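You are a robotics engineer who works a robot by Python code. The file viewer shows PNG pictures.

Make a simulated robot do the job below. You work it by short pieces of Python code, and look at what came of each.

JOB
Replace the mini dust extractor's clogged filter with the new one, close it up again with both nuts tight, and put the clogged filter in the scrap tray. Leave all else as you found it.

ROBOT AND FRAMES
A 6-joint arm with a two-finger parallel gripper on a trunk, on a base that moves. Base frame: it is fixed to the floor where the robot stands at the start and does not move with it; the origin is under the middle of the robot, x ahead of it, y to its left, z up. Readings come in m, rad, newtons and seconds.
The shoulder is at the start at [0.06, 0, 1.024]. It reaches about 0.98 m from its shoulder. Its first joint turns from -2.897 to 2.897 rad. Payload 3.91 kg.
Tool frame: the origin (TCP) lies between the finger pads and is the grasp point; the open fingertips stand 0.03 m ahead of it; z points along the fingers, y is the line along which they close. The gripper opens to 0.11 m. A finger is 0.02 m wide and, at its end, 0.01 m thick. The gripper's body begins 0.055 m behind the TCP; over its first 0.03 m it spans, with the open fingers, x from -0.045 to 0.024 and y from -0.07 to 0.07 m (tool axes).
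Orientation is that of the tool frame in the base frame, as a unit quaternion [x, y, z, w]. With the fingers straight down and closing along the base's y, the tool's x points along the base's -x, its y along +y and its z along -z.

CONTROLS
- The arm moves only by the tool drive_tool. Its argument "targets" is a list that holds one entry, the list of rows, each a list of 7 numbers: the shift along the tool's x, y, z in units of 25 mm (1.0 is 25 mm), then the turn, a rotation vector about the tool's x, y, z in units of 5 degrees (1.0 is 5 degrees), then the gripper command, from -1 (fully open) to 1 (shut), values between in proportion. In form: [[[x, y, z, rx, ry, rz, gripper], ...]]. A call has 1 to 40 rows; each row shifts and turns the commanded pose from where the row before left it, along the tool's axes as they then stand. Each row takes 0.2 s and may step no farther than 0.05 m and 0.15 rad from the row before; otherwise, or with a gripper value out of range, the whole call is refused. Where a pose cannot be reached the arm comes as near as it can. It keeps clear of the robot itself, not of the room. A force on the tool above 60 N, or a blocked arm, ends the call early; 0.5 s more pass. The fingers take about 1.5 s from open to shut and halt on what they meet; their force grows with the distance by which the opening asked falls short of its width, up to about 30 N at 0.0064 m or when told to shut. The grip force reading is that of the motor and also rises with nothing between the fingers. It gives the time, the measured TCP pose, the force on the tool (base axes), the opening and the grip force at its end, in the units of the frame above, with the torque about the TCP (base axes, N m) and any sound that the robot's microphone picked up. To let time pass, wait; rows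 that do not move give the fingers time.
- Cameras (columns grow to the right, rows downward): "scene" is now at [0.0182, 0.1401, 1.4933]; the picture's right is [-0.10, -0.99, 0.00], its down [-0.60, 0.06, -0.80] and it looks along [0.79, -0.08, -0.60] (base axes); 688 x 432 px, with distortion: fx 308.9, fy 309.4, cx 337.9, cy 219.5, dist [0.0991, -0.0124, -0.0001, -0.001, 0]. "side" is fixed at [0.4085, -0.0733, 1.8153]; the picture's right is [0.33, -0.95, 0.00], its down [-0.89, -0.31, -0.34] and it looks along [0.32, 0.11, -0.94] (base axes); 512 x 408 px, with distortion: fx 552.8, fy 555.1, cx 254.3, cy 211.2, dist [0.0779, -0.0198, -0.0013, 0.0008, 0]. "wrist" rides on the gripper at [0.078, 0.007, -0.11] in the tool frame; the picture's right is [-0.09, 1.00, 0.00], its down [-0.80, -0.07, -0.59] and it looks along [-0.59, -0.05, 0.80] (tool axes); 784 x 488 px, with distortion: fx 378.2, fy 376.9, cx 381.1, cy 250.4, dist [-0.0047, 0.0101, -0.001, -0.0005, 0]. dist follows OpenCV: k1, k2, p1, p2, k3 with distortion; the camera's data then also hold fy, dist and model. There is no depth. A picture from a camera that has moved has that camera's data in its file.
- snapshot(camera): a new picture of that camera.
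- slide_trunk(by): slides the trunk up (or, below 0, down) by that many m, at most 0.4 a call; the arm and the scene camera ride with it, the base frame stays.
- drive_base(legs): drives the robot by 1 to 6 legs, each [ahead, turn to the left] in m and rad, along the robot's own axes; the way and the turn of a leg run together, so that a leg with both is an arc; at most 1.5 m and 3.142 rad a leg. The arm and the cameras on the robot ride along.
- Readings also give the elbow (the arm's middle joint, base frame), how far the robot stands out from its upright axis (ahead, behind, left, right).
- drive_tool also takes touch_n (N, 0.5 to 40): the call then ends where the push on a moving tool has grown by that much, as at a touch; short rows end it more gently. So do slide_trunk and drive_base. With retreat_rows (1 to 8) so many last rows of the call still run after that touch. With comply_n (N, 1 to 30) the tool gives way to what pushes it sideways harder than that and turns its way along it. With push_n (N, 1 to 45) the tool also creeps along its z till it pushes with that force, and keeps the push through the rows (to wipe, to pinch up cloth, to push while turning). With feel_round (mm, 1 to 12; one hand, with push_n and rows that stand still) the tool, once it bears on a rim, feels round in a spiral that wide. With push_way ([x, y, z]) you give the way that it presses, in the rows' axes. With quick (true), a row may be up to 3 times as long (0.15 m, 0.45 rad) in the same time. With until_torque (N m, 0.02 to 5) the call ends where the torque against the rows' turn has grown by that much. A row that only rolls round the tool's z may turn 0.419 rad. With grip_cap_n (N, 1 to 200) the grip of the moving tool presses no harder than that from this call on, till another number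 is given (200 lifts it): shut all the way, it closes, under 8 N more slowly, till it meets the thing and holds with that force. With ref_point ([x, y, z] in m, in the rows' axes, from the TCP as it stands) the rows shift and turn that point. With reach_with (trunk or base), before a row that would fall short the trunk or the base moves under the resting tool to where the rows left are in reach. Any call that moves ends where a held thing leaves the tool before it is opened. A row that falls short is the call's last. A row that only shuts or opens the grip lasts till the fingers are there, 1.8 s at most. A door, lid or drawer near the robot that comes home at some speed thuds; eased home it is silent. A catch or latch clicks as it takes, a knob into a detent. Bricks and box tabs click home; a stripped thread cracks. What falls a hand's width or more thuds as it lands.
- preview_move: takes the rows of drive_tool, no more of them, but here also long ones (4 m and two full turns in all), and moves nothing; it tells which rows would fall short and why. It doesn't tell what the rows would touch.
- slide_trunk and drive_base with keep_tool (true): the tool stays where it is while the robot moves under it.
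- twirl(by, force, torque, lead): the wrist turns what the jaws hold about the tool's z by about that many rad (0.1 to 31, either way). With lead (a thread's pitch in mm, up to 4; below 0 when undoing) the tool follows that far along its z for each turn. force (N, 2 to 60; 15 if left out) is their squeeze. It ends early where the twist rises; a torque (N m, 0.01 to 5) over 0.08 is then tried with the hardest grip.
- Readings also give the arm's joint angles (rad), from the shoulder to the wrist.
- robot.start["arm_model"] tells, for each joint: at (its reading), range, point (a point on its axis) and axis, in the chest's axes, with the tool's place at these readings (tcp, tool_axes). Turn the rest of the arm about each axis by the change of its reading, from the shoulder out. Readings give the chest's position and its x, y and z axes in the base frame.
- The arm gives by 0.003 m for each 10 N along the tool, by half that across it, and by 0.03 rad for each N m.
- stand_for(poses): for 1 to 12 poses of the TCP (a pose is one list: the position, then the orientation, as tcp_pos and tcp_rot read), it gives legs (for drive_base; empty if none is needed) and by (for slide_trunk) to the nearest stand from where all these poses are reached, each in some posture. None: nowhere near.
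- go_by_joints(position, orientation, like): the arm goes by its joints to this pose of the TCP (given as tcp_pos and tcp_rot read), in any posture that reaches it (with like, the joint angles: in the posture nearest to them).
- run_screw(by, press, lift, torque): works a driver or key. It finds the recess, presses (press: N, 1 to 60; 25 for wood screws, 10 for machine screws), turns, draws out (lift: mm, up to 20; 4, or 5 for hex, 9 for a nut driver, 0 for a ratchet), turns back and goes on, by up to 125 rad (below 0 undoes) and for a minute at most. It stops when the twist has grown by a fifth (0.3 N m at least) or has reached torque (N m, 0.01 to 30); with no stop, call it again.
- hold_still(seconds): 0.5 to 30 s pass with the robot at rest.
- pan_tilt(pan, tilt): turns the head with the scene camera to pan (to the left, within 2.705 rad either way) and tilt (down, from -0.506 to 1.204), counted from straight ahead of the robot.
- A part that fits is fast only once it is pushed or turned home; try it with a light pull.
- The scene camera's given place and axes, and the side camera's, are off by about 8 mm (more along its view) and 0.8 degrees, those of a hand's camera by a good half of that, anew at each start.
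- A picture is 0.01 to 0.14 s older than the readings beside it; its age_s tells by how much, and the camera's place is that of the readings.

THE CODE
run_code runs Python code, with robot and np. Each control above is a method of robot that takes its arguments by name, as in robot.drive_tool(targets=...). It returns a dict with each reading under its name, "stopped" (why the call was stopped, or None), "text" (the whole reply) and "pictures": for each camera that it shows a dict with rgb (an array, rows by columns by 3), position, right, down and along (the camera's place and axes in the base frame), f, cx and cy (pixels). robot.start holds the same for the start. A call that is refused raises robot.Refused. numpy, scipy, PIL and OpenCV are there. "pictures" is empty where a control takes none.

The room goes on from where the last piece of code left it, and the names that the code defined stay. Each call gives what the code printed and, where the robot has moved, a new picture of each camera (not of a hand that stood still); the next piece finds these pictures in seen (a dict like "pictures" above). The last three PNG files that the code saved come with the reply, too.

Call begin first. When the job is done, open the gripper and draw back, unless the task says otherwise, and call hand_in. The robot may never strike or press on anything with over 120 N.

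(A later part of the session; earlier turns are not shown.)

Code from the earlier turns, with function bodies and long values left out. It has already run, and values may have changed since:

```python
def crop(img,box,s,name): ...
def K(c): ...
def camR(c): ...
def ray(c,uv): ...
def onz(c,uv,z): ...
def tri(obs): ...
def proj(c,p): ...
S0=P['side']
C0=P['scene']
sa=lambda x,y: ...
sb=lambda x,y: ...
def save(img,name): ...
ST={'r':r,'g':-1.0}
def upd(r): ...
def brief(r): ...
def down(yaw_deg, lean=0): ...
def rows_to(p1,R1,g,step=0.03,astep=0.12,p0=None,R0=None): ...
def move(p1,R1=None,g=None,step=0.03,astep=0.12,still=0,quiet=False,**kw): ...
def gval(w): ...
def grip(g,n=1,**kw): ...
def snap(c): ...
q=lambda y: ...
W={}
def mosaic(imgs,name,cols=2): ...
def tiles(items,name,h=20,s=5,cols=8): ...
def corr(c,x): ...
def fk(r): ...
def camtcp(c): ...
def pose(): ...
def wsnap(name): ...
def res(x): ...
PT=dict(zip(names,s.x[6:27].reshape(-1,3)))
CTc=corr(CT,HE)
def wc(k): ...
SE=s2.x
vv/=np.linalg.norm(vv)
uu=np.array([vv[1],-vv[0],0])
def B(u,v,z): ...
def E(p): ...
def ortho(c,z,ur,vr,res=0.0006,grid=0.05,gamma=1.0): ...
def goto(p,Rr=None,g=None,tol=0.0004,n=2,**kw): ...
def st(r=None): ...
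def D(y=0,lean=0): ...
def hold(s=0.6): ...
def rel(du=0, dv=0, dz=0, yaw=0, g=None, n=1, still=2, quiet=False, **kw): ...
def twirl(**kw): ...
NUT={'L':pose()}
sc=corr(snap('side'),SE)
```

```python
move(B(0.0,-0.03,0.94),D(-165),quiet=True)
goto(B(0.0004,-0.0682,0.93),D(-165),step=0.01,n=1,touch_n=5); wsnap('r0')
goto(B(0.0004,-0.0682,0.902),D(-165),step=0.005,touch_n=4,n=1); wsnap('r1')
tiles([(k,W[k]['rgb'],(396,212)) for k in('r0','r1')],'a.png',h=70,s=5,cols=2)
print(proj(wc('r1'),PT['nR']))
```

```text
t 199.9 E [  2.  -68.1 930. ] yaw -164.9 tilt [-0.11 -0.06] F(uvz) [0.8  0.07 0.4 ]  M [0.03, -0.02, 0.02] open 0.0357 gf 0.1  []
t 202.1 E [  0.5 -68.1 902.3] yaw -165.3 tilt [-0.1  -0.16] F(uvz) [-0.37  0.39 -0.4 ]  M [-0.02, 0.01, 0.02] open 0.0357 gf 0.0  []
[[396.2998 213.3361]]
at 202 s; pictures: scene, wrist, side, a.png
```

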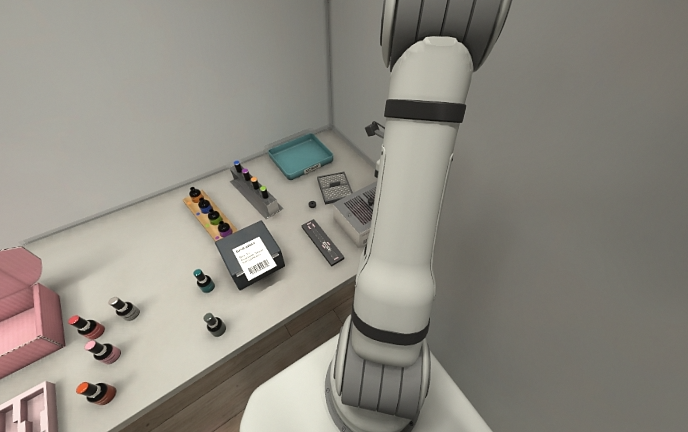

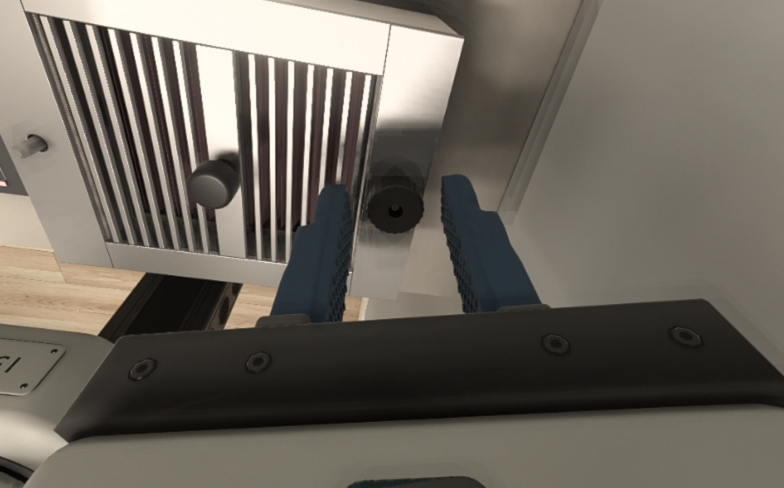

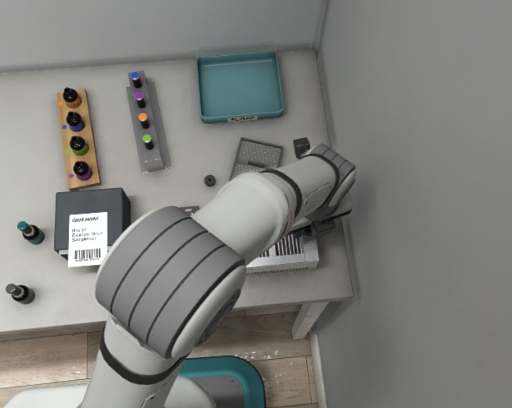

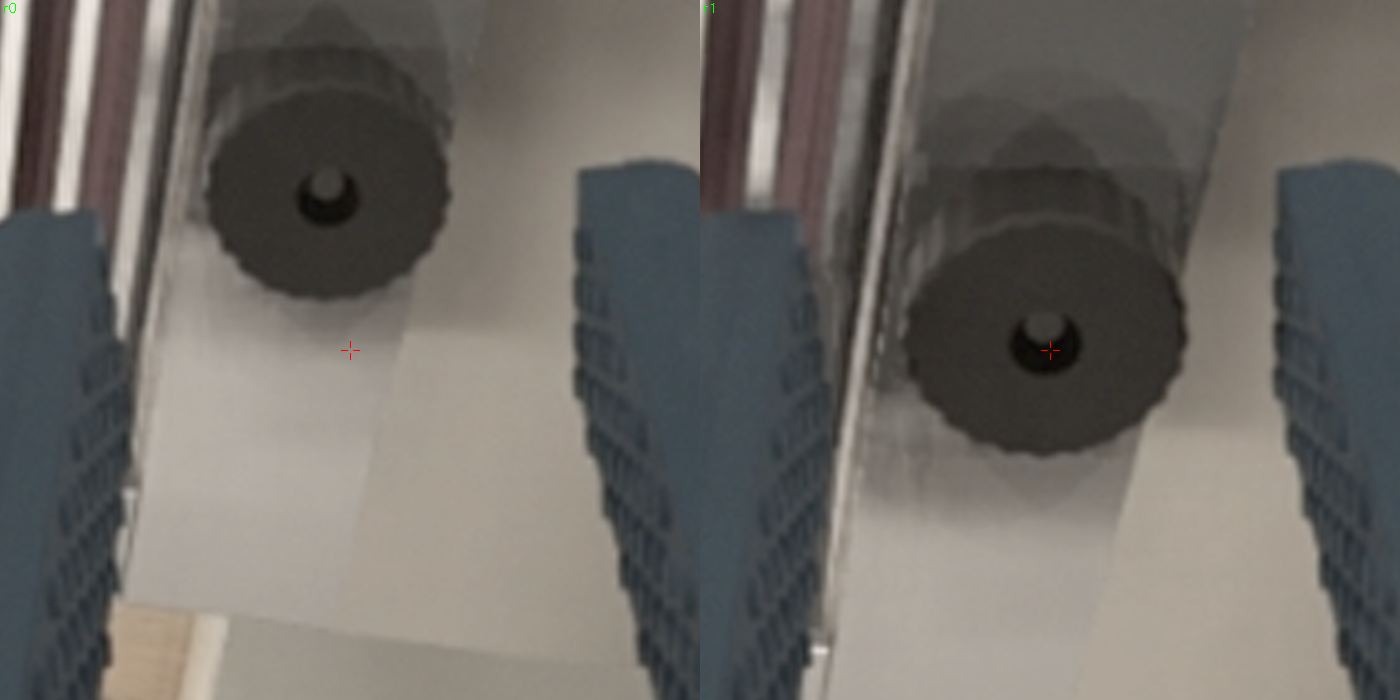

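```python
rel(0.7,0.2,0,still=3)
r=grip(1.0,grip_cap_n=200); r=hold(1.0)
for i in range(8):
    r=rel(yaw=1.0,still=3)
wsnap('r2'); tiles([(k,W[k]['rgb'],(396,212)) for k in('r2',)],'a.png',h=70,s=5,cols=1)
```

```text
t 203.0 E [  1.3 -67.9 902.1] yaw -165.4 tilt [-0.23 -0.03] F(uvz) [-0.24  0.24  0.08] mean M [-0.01, -0.03, 0.02] open 0.0357 gf 0.0  []
t 203.8 pos [0.7289, -0.061, 0.9038] rot [0.941, 0.338, -0.002, 0.001] F [-0.9, 1.7, -0.2] M [0.01, -0.01, -0.03] open 0.0206 gf 29.8 stopped None
    ['mean force: [-0.27, 0.22, 0.19]', "joints allow a turn about the tool's z of: [0.873, -5.061]"]
t 204.8 E [  1.5 -67.6 902.1] yaw -165.5 tilt [-0.17  0.02] F(uvz) [-0.17  1.06  0.33] mean M [0.01, 0.01, 0.0] open 0.0206 gf 30.2  []
t 205.7 E [  1.2 -67.8 902.1] yaw -164.5 tilt [-0.22 -0.03] F(uvz) [-0.26  0.17  0.64] mean M [-0.03, -0.02, -0.05] open 0.0206 gf 29.8  []
t 206.6 E [  1.  -67.2 901.6] yaw -163.2 tilt [-0.23 -0.05] F(uvz) [1.49 2.58 0.52] mean M [-0.02, -0.09, 0.0] open 0.0206 gf 29.8  []
t 207.5 E [  1.2 -67.4 902.3] yaw -162.2 tilt [-0.11 -0.17] F(uvz) [1.59 2.34 0.5 ] mean M [-0.03, -0.02, -0.03] open 0.0206 gf 30.3  []
t 208.4 E [  1.5 -67.3 902.3] yaw -161.2 tilt [-0.02 -0.15] F(uvz) [2.07 2.58 0.68] mean M [0.0, -0.03, -0.02] open 0.0206 gf 30.5  []
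t 209.3 E [  1.1 -67.  901.7] yaw -160.2 tilt [-0.02 -0.15] F(uvz) [2.08 3.05 0.51] mean M [-0.01, -0.08, 0.03] open 0.0206 gf 29.9  []
t 210.2 E [  0.8 -67.4 901.7] yaw -159.2 tilt [-0.06 -0.19] F(uvz) [ 0.05 -0.09  0.41] mean M [0.01, 0.01, 0.01] open 0.0205 gf 30.0  []
t 211.1 E [  0.8 -67.4 901.7] yaw -158.2 tilt [-0.05 -0.19] F(uvz) [-0.16 -0.35  0.3 ] mean M [0.0, 0.05, -0.03] open 0.0205 gf 30.4  []
t 212.0 E [  0.8 -67.4 901.7] yaw -157.3 tilt [-0.05 -0.19] F(uvz) [-0.2   0.21  0.55] mean M [0.0, 0.02, -0.04] open 0.0205 gf 29.7  []
at 212 s; pictures: scene, wrist, side, a.png
```

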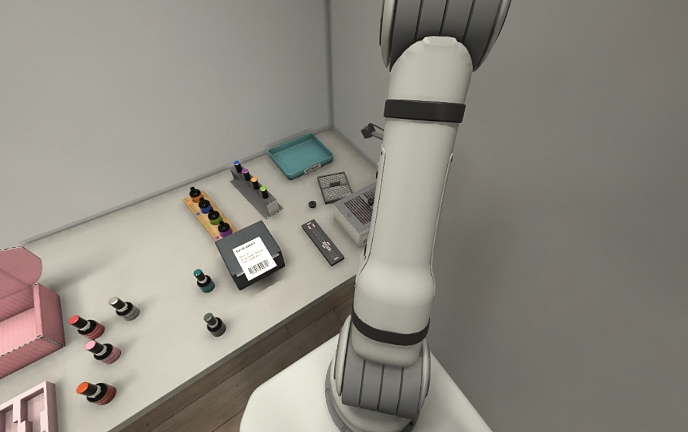

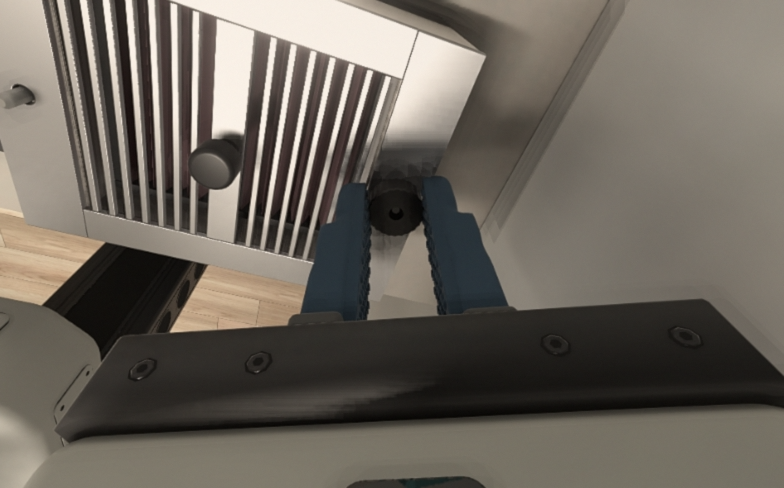

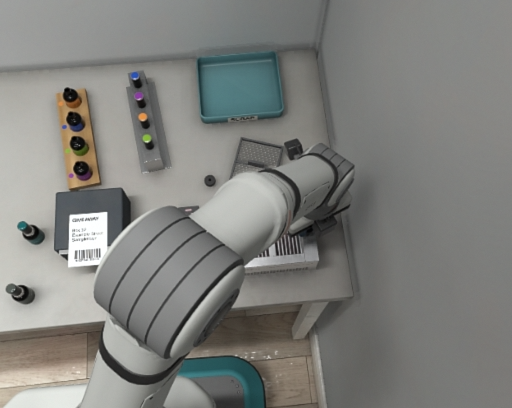

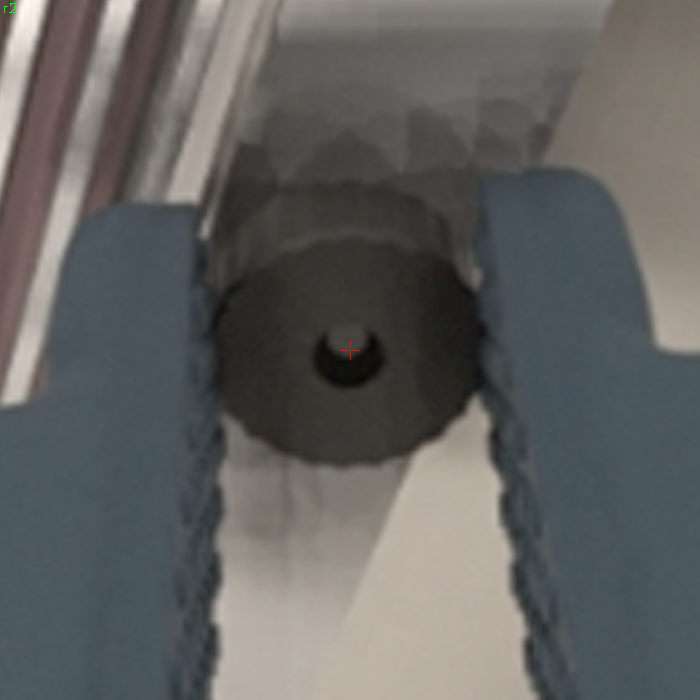

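```python
r=twirl(by=-13,force=15,lead=-0.8)
wsnap('r3'); tiles([(k,W[k]['rgb'],(396,212)) for k in('r3',)],'a.png',h=70,s=5,cols=1)
```

```text
['fingers rolled: -12.566', 'strokes: 8']
t 275.6 E [ -0.8 -67.7 903.7] yaw 46.8 tilt [ 0.3  -1.06] F(uvz) [-0.09 -0.15  0.2 ] mean M [0.01, -0.02, 0.01] open 0.0331 gf 0.0  []
at 276 s; pictures: scene, wrist, side, a.png
```

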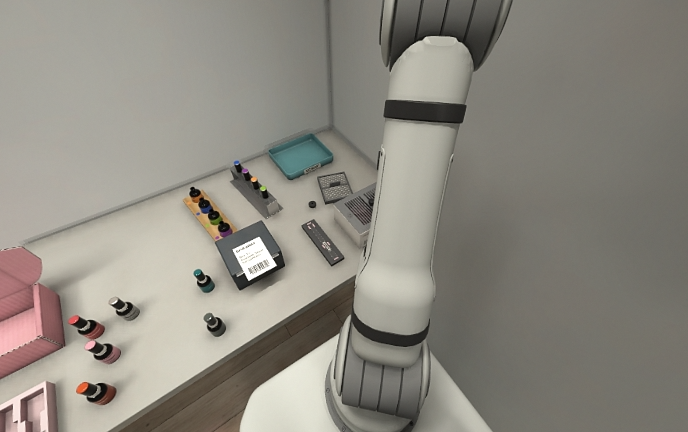

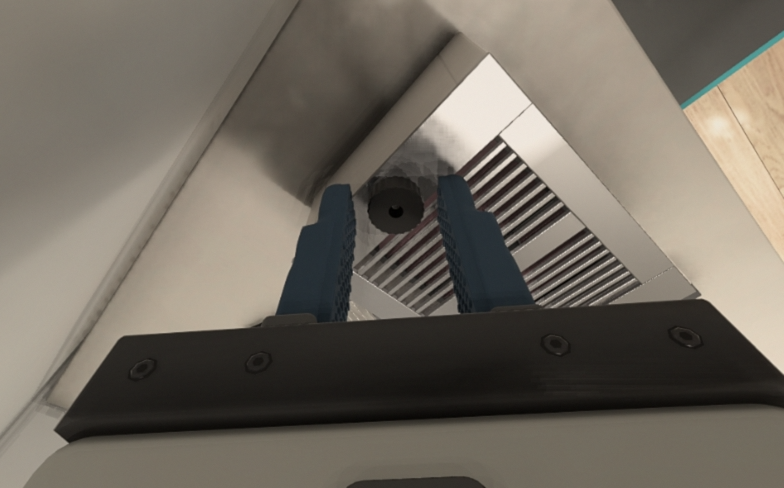

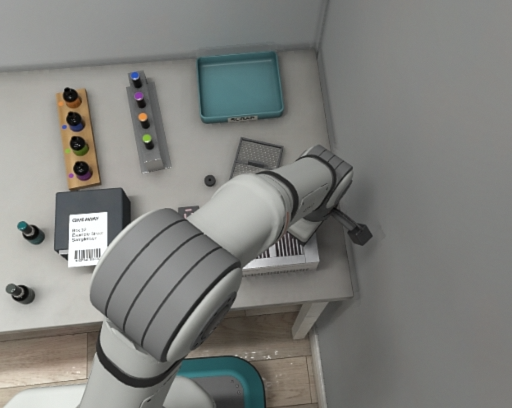

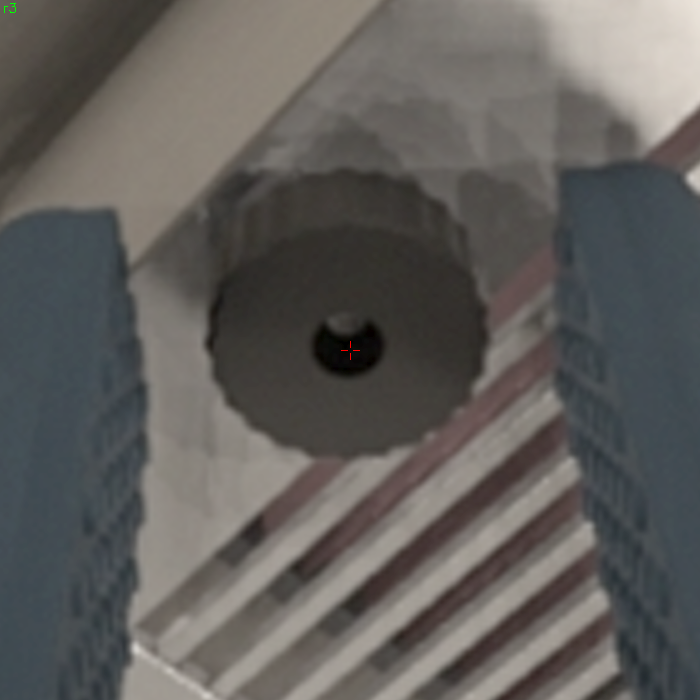

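```python
print(ST['g'])
rel(yaw=-30,n=5,still=1)
rel(yaw=-150,n=12,still=1)
goto(B(0.0008,-0.0675,0.9036),D(-150),step=0.005,n=1)
wsnap('r4'); tiles([(k,W[k]['rgb'],(396,212)) for k in('r4',)],'a.png',h=70,s=5,cols=1)
for k in ('r1','r3','r4'):
    pass
c=wc('r4'); save(ortho(c,0.8695,(-0.08,0.08),(-0.1,0.1),res=0.0002,grid=0.02),'b.png')
```

```text
0.3981818181818182
t 277.0 E [ -0.7 -67.1 903.2] yaw 17.0 tilt [ 0.28 -1.18] F(uvz) [-0.35 -0.28 -0.4 ]  M [0.03, 0.01, 0.02] open 0.0331 gf 0.1  []
t 280.0 E [ -0.7 -66.7 903.8] yaw -133.1 tilt [ 0.11 -1.12] F(uvz) [0.48 0.33 0.  ]  M [-0.01, 0.01, -0.01] open 0.0331 gf 0.0  []
t 281.9 E [  0.7 -68.  904.4] yaw -150.0 tilt [0.19 0.07] F(uvz) [ 0.55 -0.48 -1.7 ]  M [0.02, -0.01, 0.03] open 0.0331 gf 0.0  []
at 282 s; pictures: scene, wrist, side, a.png, b.png
```

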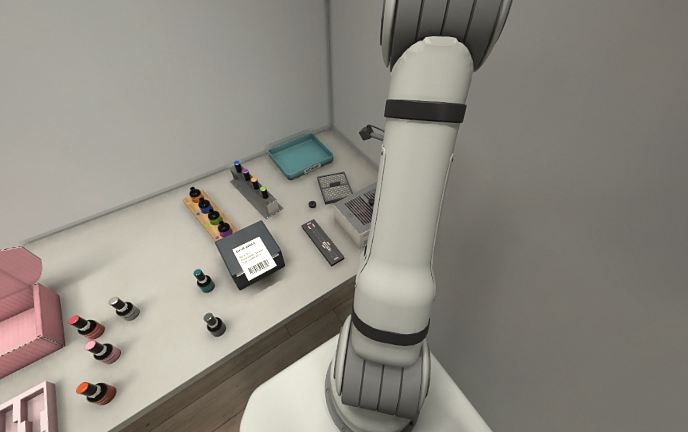

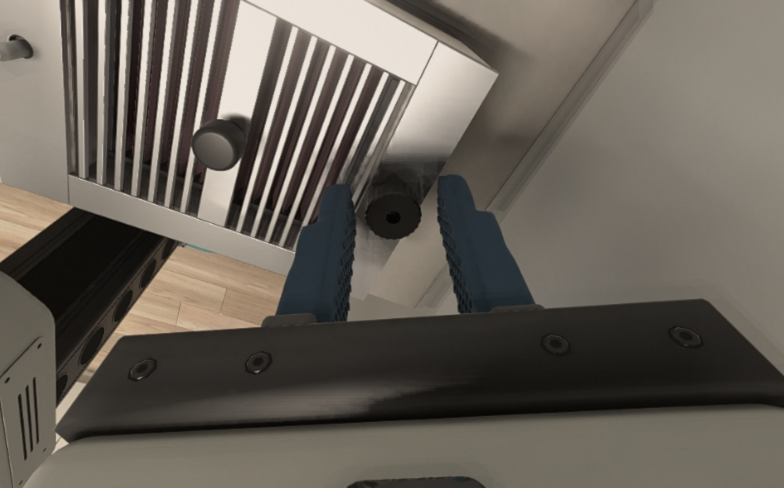

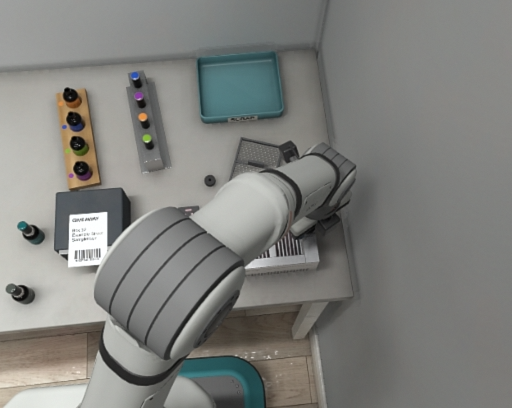

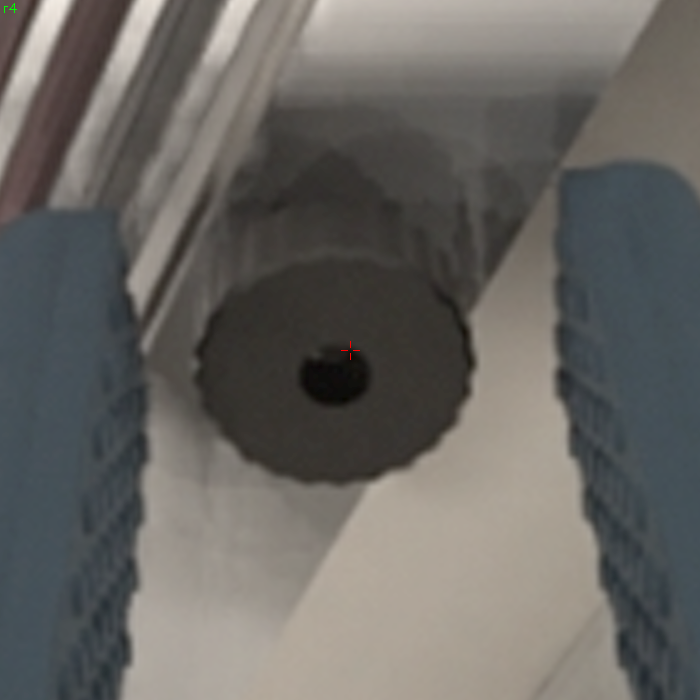

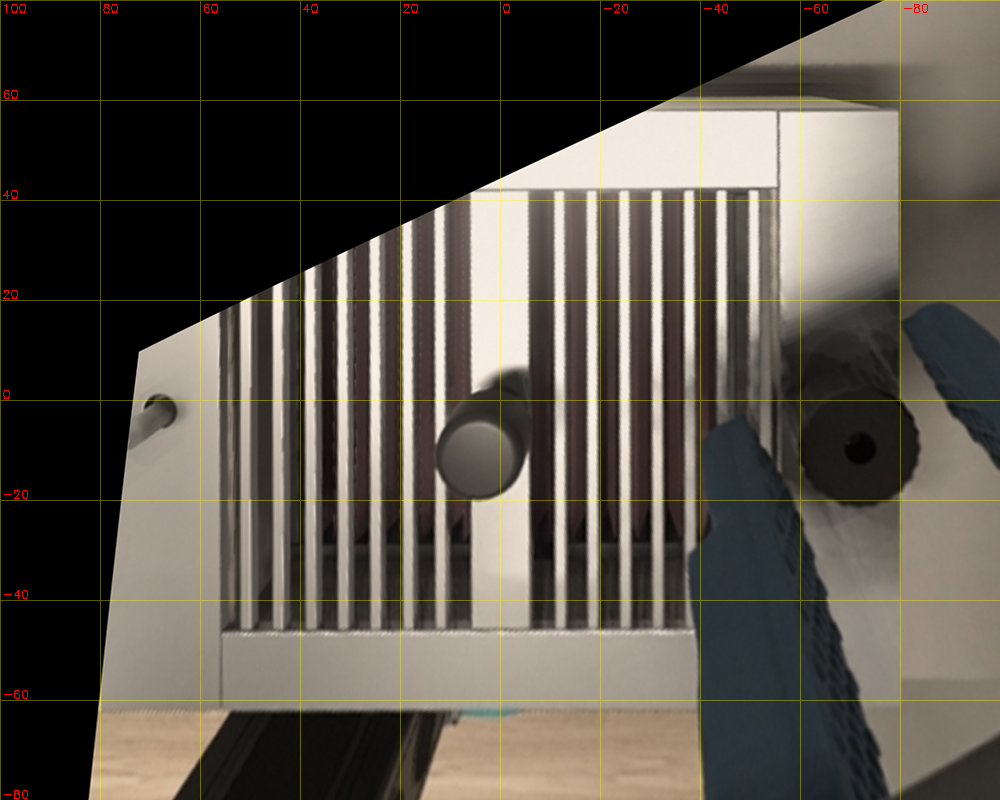

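```python
def tooloff(uv,zt): return onz(CTc,uv,zt)*1000
print(tooloff((395.6,212.2),0.0203),tooloff((392.8,217.0),0.0209))
def trel(dx=0,dy=0,dz=0,g=None,still=2,**kw):
    if g is None: g=ST['g']
    ST['g']=g
    r=upd(robot.drive_tool(targets=[[[dx/25,dy/25,dz/25,0,0,0,float(g)]]+[[0,0,0,0,0,0,float(g)]]*still],**kw)); st(r); return r
o=tooloff((392.8,217.0),0.0209)
trel(o[0],o[1],0.5,still=3)
wsnap('r5')
r=grip(1.0,grip_cap_n=15); hold(1.0); wsnap('r6')
tiles([(k,W[k]['rgb'],(396,212)) for k in('r5','r6')],'a.png',h=70,s=5,cols=2)
```

```text
[ 0.0507 -0.3404 20.3   ] [-2.4036 -1.5882 20.9   ]
t 282.8 E [ -1.9 -67.5 903.6] yaw -150.0 tilt [0.19 0.07] F(uvz) [ 0.09  0.17 -0.06] mean M [-0.04, 0.03, -0.01] open 0.0331 gf 0.0  []
t 283.8 pos [0.7268, -0.0637, 0.9056] rot [0.887, 0.462, 0.002, 0.0] F [2.3, -0.7, -0.2] M [-0.07, -0.08, 0.02] open 0.0198 gf 12.7 stopped None
    ['mean force: [0.74, -0.3, 0.27]', "joints allow a turn about the tool's z of: [1.047, -4.887]"]
t 284.8 E [ -1.8 -67.8 903.9] yaw -149.9 tilt [ 0.29 -0.13] F(uvz) [ 2.38 -1.57  0.53] mean M [-0.13, -0.11, 0.01] open 0.0202 gf 12.9  []
at 285 s; pictures: scene, wrist, side, a.png
```

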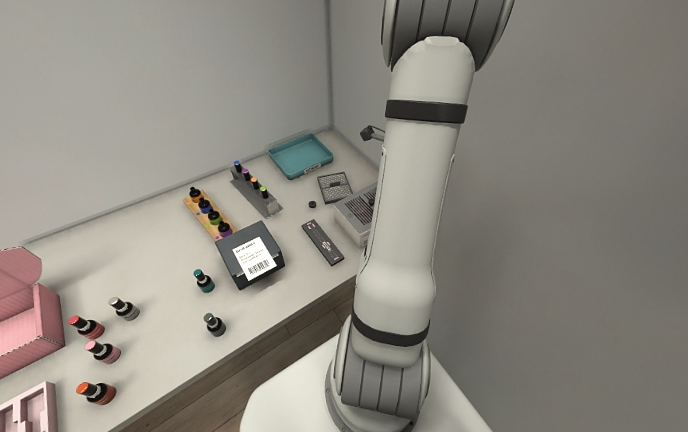

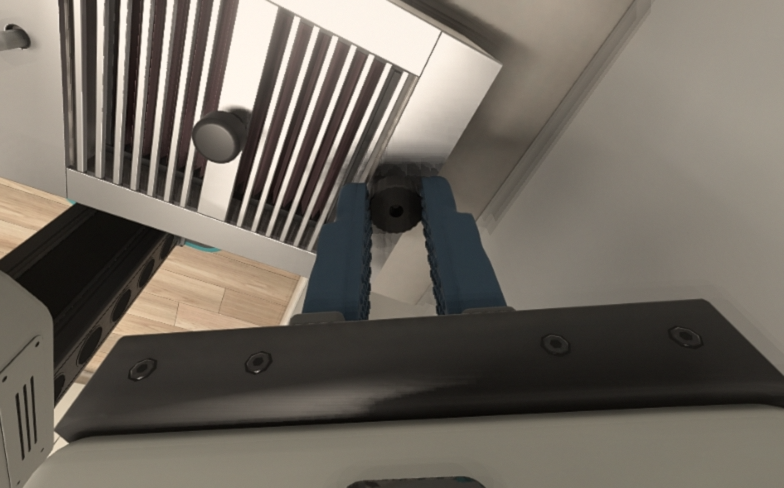

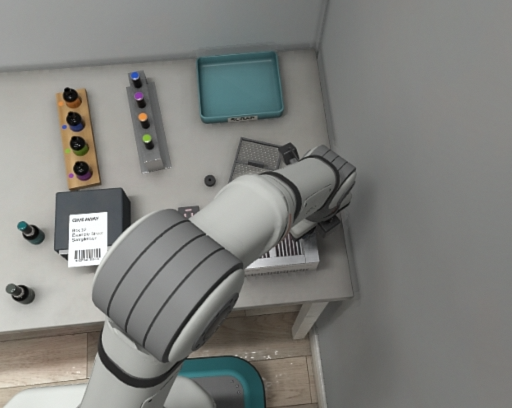

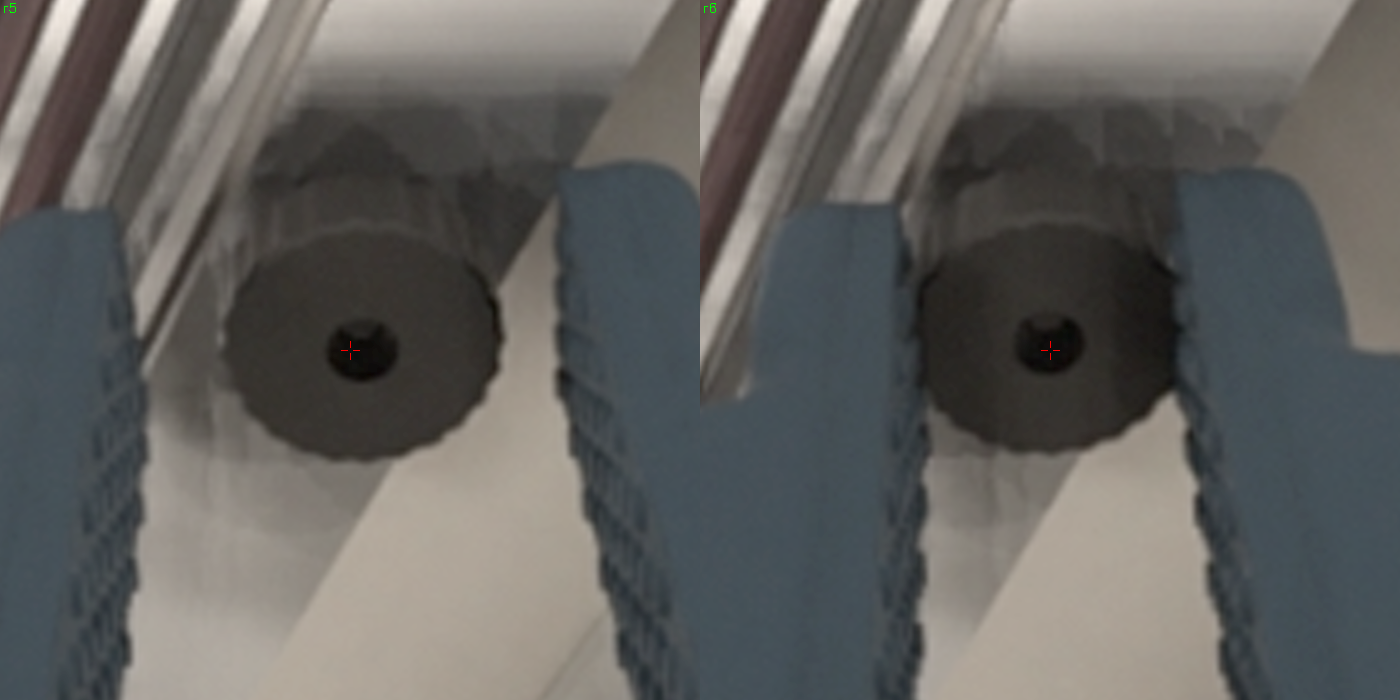

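```python
def Fm(r=None):
    if r is None: r=ST['r']
    return np.array([uu,vv,[0,0,1]])@np.array(r.get('mean force',r['wrist_force']))
def ease(n=2,thr=1.3,z=True):
    for i in range(n):
        F=Fm()
        if not z: F[2]=0
        if np.linalg.norm(F)<thr: break
        rel(F[0]*0.2,F[1]*0.2,F[2]*0.3,still=4,quiet=True)
    return Fm()
def undo_stroke(ang=135):
    ease()
    rel(dz=0.8*ang/360,yaw=ang,n=12,still=4,quiet=True)
    F0=ease(); z0=pose()[0][2]
    rel(dz=1.0,still=4,quiet=True); F1=Fm()
    if F1[2]-F0[2]>-1.2:
        rel(dz=1.0,still=4,quiet=True); F2=Fm()
        if F2[2]-F0[2]>-1.2: print('free?',F0,F1,F2); st(); return True
        rel(dz=-1.0,still=0,quiet=True)
    rel(dz=-1.0,still=1,quiet=True)
    print('held',F0,F1); st(); return False
def regrip(ang,cap=15):
    rel(g=gval(0.033),still=2,quiet=True)
    rel(yaw=ang,n=int(np.ceil(abs(ang)/18)),still=1,quiet=True)
    rel(g=1.0,still=6,quiet=True,grip_cap_n=cap); rel(still=3,quiet=True)
for i in range(3):
    fr=undo_stroke()
    if fr: break
    regrip(-135)
wsnap('r7'); tiles([(k,W[k]['rgb'],(396,212)) for k in('r7',)],'a.png',h=70,s=5,cols=1)
```

```text
held [-0.1776  0.2587  0.71  ] [-0.3115 -0.3626 -2.23  ]
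t 291.9 E [ -1.  -68.7 904.7] yaw -15.2 tilt [0.06 0.1 ] F(uvz) [-0.64  0.29 -0.2 ]  M [-0.04, 0.0, 0.01] open 0.0202 gf 12.4  []
held [-0.2536 -0.0477  0.55  ] [-0.7068 -0.0029 -2.49  ]
t 305.3 E [ -1.1 -68.2 904.6] yaw -15.1 tilt [ 0.03 -0.27] F(uvz) [-0.32  0.26  0.1 ]  M [0.06, 0.0, 0.04] open 0.0199 gf 14.0  []
free? [-0.3971 -0.1907  0.72  ] [-0.2954  0.0047  0.    ] [-0.3656 -0.9548 -0.04  ]
t 317.3 E [ -1.2 -67.4 906.3] yaw -15.1 tilt [ 0.12 -0.  ] F(uvz) [-0.37 -0.95 -0.04] mean M [0.0, 0.01, -0.02] open 0.0201 gf 13.8  []
at 317 s; pictures: scene, wrist, side, a.png
```

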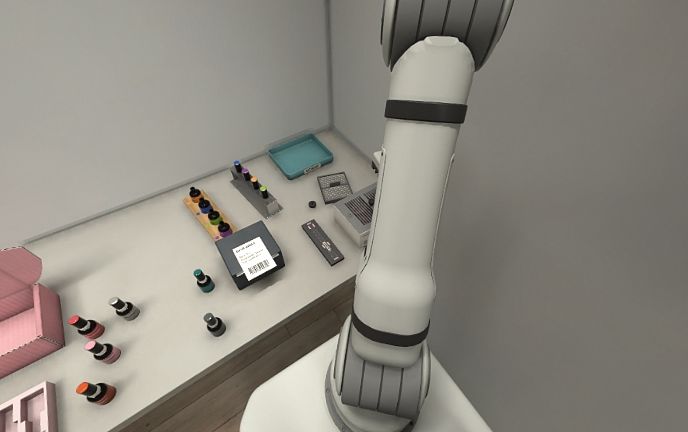

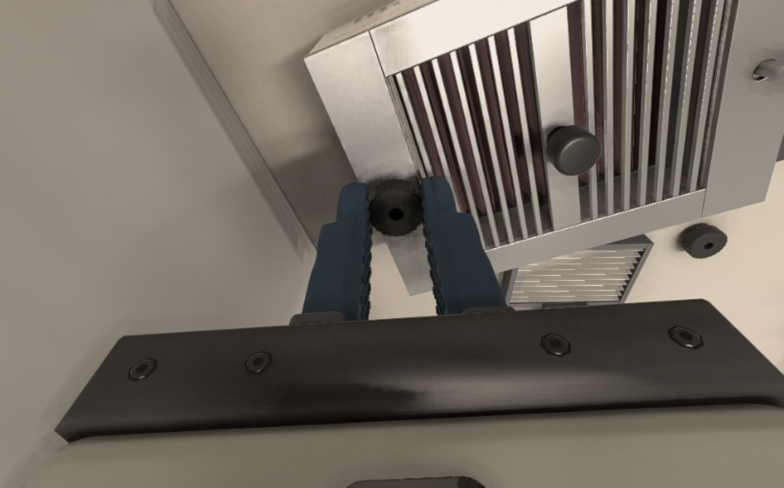

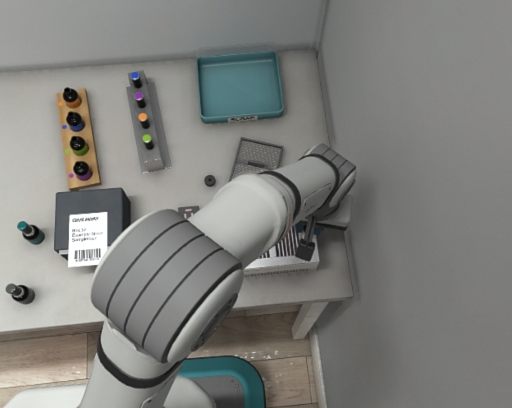

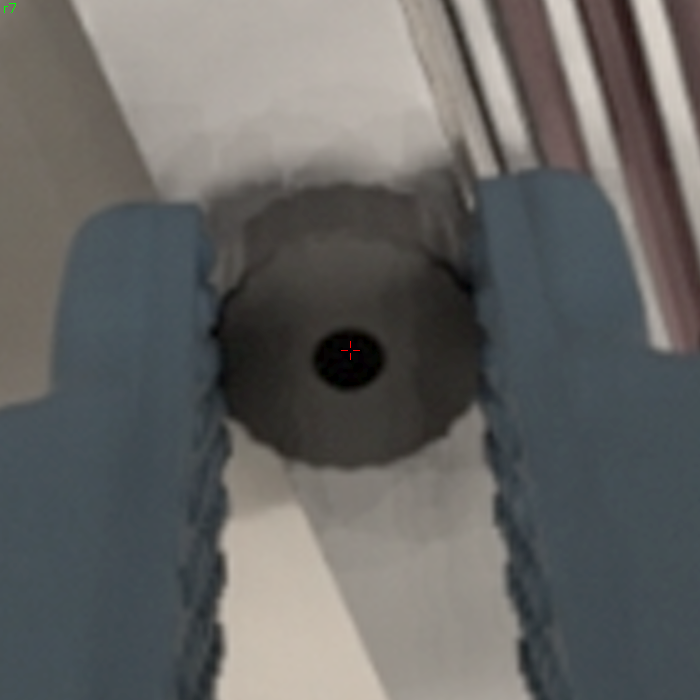

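```python
r=rel(dz=10,n=8,touch_n=3)
if not r['stopped']:
    rel(dz=35,n=3,grip_cap_n=20)
    move(B(0.02,0.0,0.955),D(-15),quiet=True)
    move(B(0.20,0.10,0.95),D(0),quiet=True)
    goto(B(0.20,0.10,0.85),D(0),n=1)
    wsnap('r8')
```

```text
t 319.5 E [ -1.7 -66.9 915.5] yaw -15.1 tilt [0.03 0.08] F(uvz) [-0.   -0.22  0.05] mean M [0.0, -0.02, -0.02] open 0.0201 gf 14.4  []
t 320.6 E [ -1.5 -67.  950.2] yaw -15.1 tilt [0.04 0.08] F(uvz) [-0.02  0.03  0.21] mean M [-0.02, 0.02, 0.01] open 0.0196 gf 17.7  []
t 325.3 E [199.9 100.  850. ] yaw 0.3 tilt [-0.45  0.02] F(uvz) [ 0.13  0.27 -1.4 ]  M [0.04, -0.01, -0.01] open 0.0196 gf 18.0  []
at 325 s; pictures: scene, wrist, side
```

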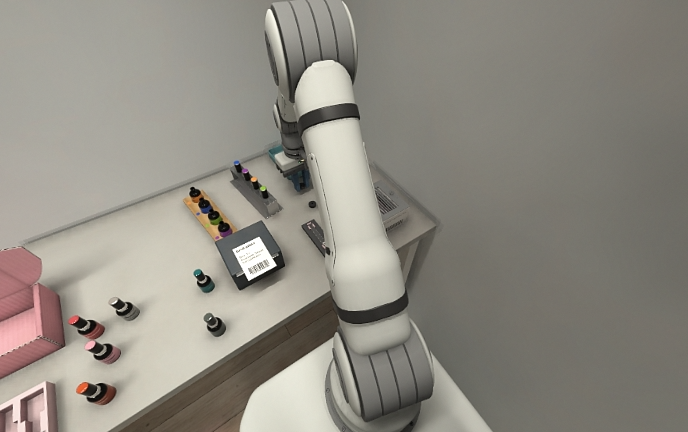

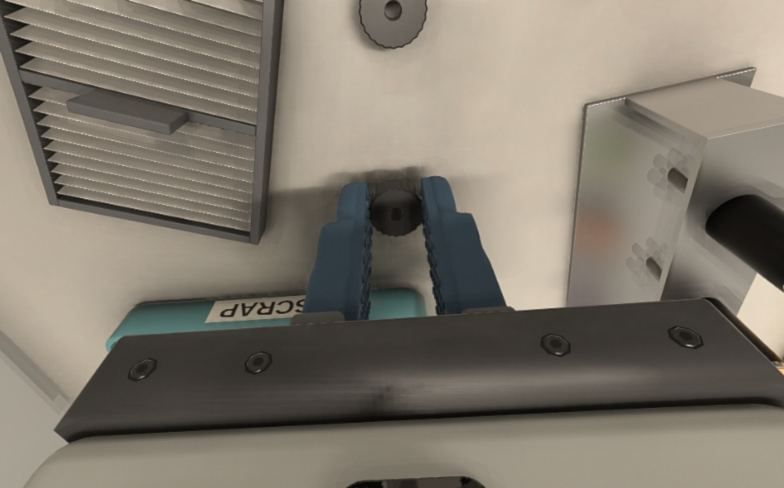

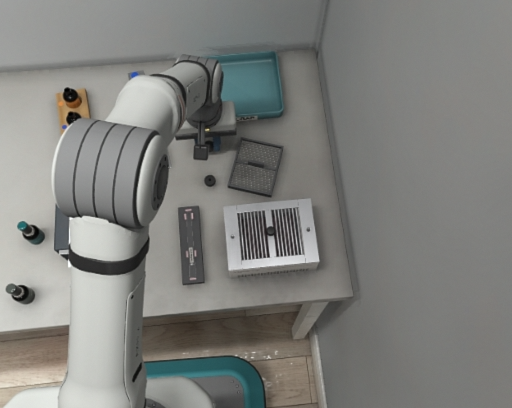

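```python
r=rel(dz=-24,n=16,still=0,touch_n=2.5)
hold()
NUT['R']=pose()
r=rel(g=gval(0.036),still=4)
c=wsnap('r9')
rel(dz=30,n=4); c=wsnap('r10')
rel(dz=130,n=5)
move(B(0.22,0.55,1.0),D(0),still=2); wsnap('p0')
save(ortho(wc('p0'),0.80,(0.0,0.45),(0.3,0.8),res=0.0006),'a.png')
```

```text
t 328.7 E [199.1 100.4 832.6] yaw 0.3 tilt [-0.33 -0.02] F(uvz) [ 0.28 -0.35  0.8 ]  M [0.04, -0.01, -0.01] open 0.0196 gf 17.2 stopped in row 14: the force on the tool changed by as much as was asked; the commanded pose now lies on the row's line, as far along as the tool got []
t 329.3 E [199.1 100.4 832.6] yaw 0.2 tilt [-0.33 -0.02] F(uvz) [-0.01 -0.12  0.74] mean M [0.02, -0.04, 0.02] open 0.0196 gf 17.6  []
t 330.8 E [200.  100.1 833.1] yaw 0.2 tilt [-0.23 -0.05] F(uvz) [ 0.1  -0.17  0.27] mean M [-0.03, -0.01, 0.01] open 0.0356 gf 0.1  []
t 332.1 E [200.  100.6 863.4] yaw 0.3 tilt [-0.34 -0.02] F(uvz) [-0.52  0.26  0.12] mean M [0.01, -0.02, 0.03] open 0.0356 gf 0.1  []
t 333.7 E [198.6 100.9 994. ] yaw 0.2 tilt [-0.36 -0.05] F(uvz) [0.12 0.26 0.82] mean M [-0.01, -0.02, 0.0] open 0.0356 gf 0.0  []
t 337.1 pos [0.67, 0.5923, 0.9984] rot [-0.215, 0.977, -0.004, 0.0] F [1.8, 0.0, 0.6] M [0.03, -0.01, 0.02] open 0.0356 gf 0.0 stopped None
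    ['mean force: [-0.47, 0.98, 0.14]', "joints allow a turn about the tool's z of: [2.443, -3.491]"]
at 337 s; pictures: scene, wrist, side, a.png
```

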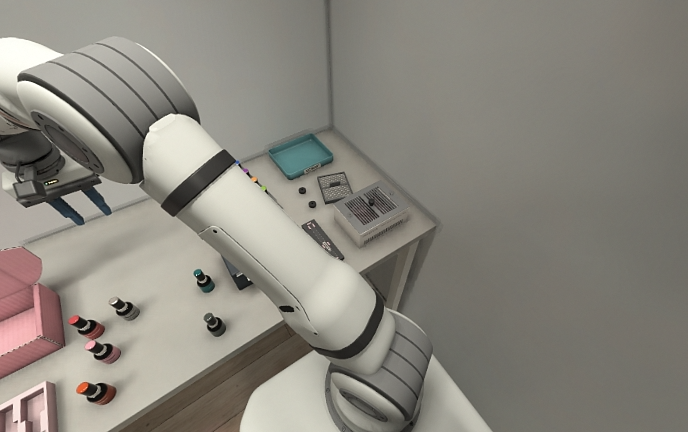

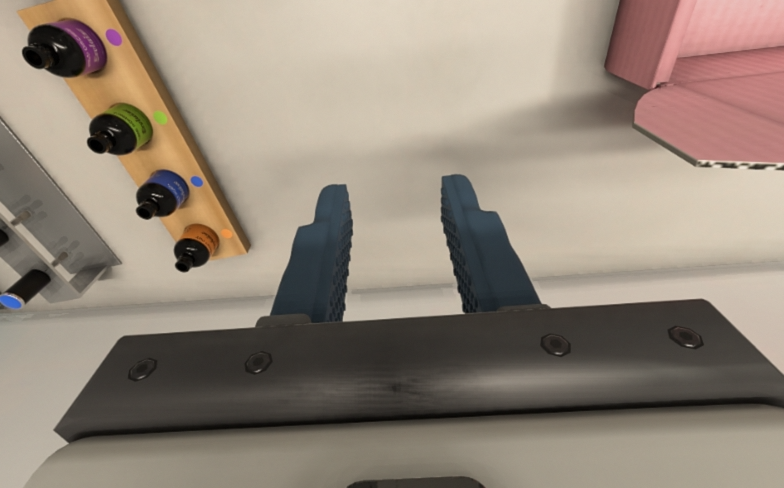

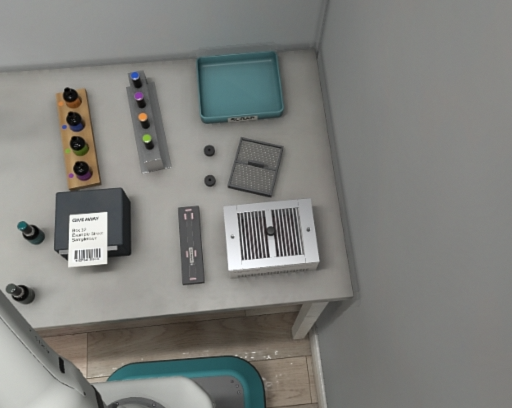

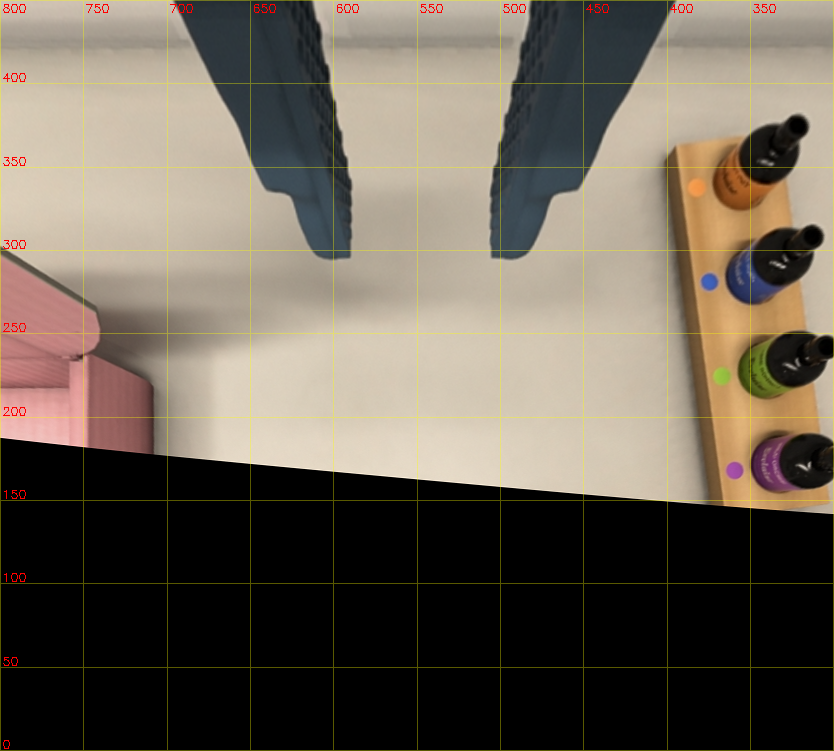

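```python
move(B(-0.002,0.0,1.0),D(0),quiet=True)
goto(B(-0.002,0.0,0.945),D(0),n=1); wsnap('k0')
save(ortho(wc('k0'),0.8695,(-0.075,0.075),(-0.1,0.1),res=0.00015,grid=0.02),'a.png')
crop(W['k0']['rgb'],(200,60,600,260),3.5,'b.png')
```

```text
t 343.2 E [ -3.3   0.4 945.7] yaw 0.0 tilt [0.06 0.21] F(uvz) [-0.77  0.25  0.3 ]  M [-0.01, -0.03, 0.03] open 0.0356 gf 0.1  []
at 343 s; pictures: scene, wrist, side, a.png, b.png
```

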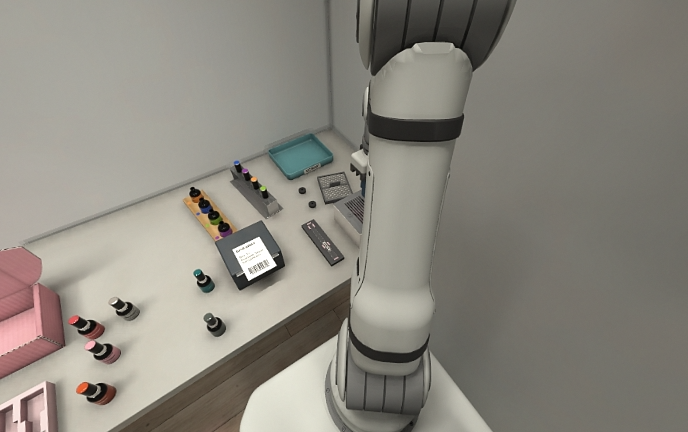

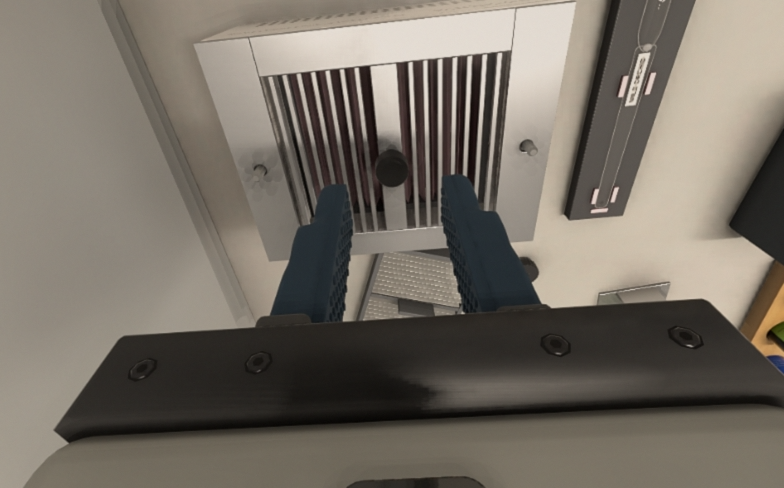

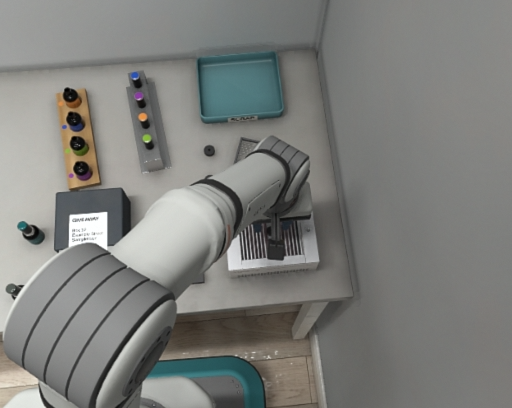

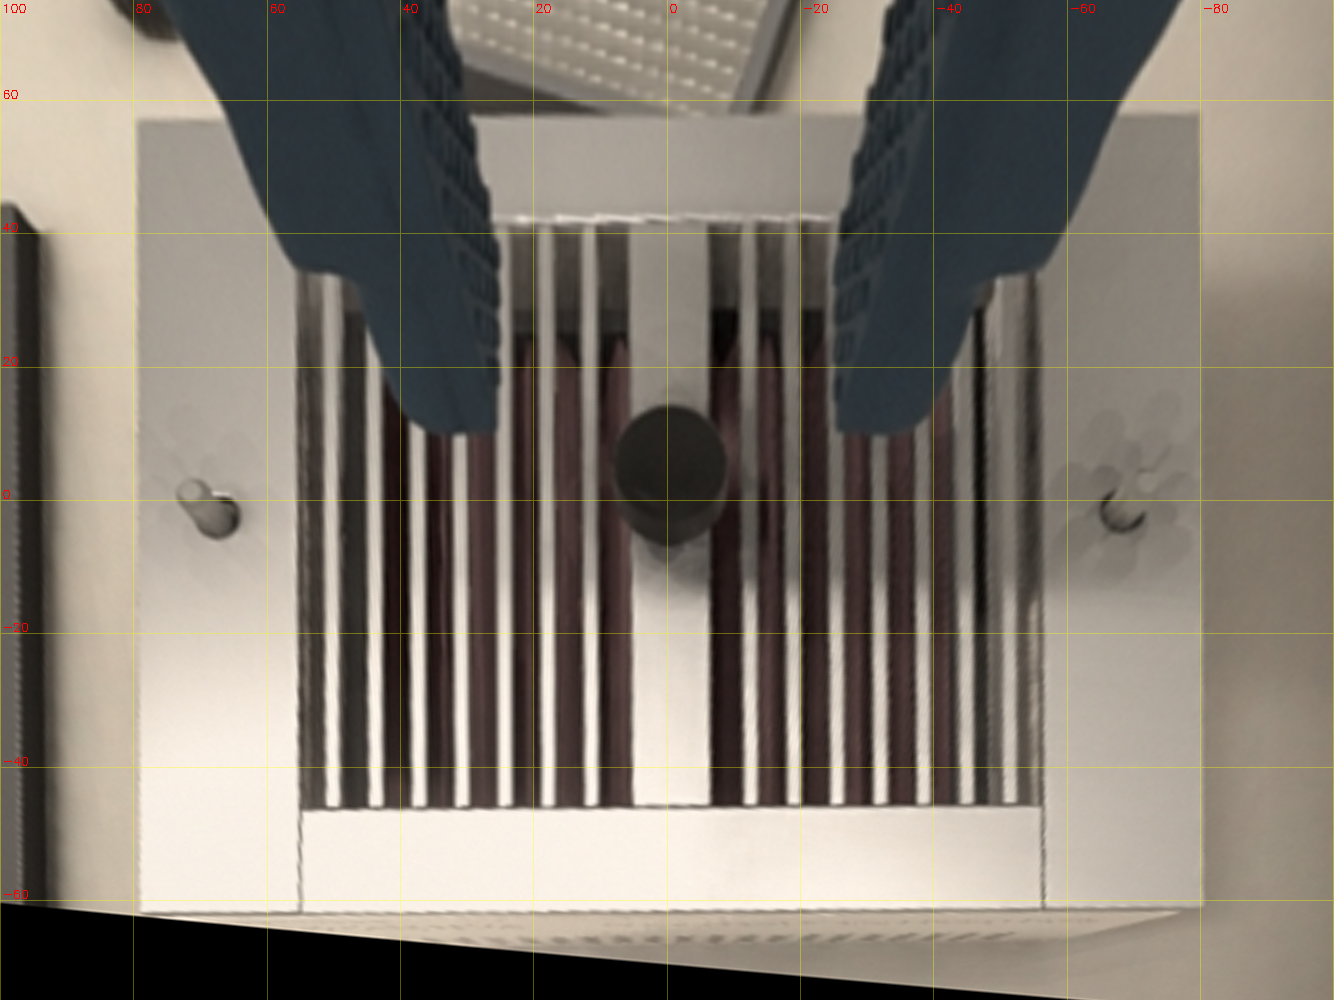

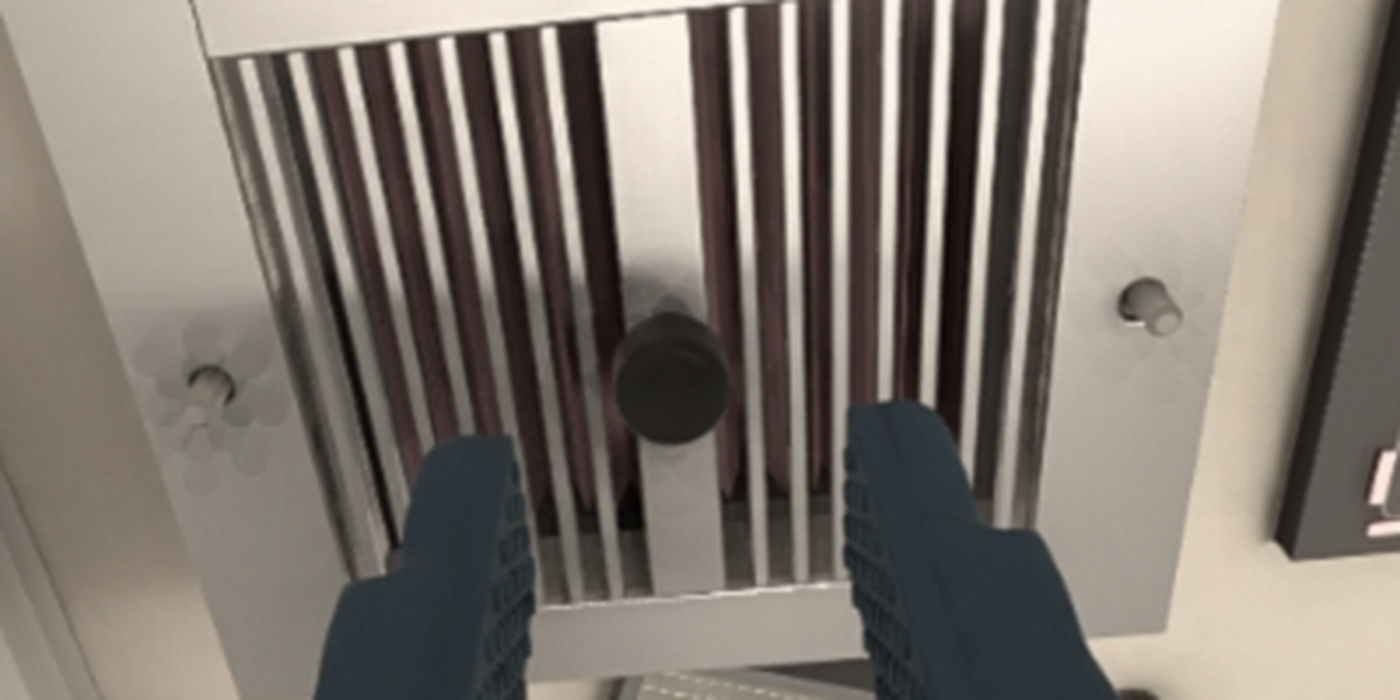

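```python
goto(B(-0.0018,-0.0005,0.9035),D(0.3),step=0.006,touch_n=4,n=1); wsnap('k1')
r=grip(1.0,grip_cap_n=8); hold(1.0); print(ease()); rel(still=5,grip_cap_n=200); print(ease()); wsnap('k2')
COV0=pose()
tiles([(k,W[k]['rgb'],(396,212)) for k in('k1','k2')],'a.png',h=70,s=5,cols=2)
```

```text
t 345.8 E [ -2.1  -0.5 904. ] yaw -0.1 tilt [0.13 0.21] F(uvz) [-1.17  0.1   0.3 ]  M [-0.01, -0.01, -0.04] open 0.0356 gf 0.2  []
t 347.8 pos [0.6987, -0.0005, 0.9028] rot [-0.214, 0.977, 0.001, 0.004] F [-0.3, 0.0, 0.0] M [0.02, 0.0, -0.03] open 0.0152 gf 7.7 stopped None
    ['mean force: [0.15, -0.07, 0.1]', "joints allow a turn about the tool's z of: [3.665, -2.269]"]
t 348.8 E [ -2.3  -0.2 903.2] yaw 0.0 tilt [0.35 0.03] F(uvz) [-0.13  0.16  0.13] mean M [-0.01, -0.02, -0.02] open 0.0152 gf 7.7  []
[-0.1345  0.1616  0.13  ]
t 350.1 E [ -2.4  -0.1 903.2] yaw 0.0 tilt [0.35 0.03] F(uvz) [-0.12 -0.17  0.09] mean M [-0.06, 0.01, -0.02] open 0.0147 gf 30.2  []
[-0.1246 -0.1737  0.09  ]
at 350 s; pictures: scene, wrist, side, a.png
```

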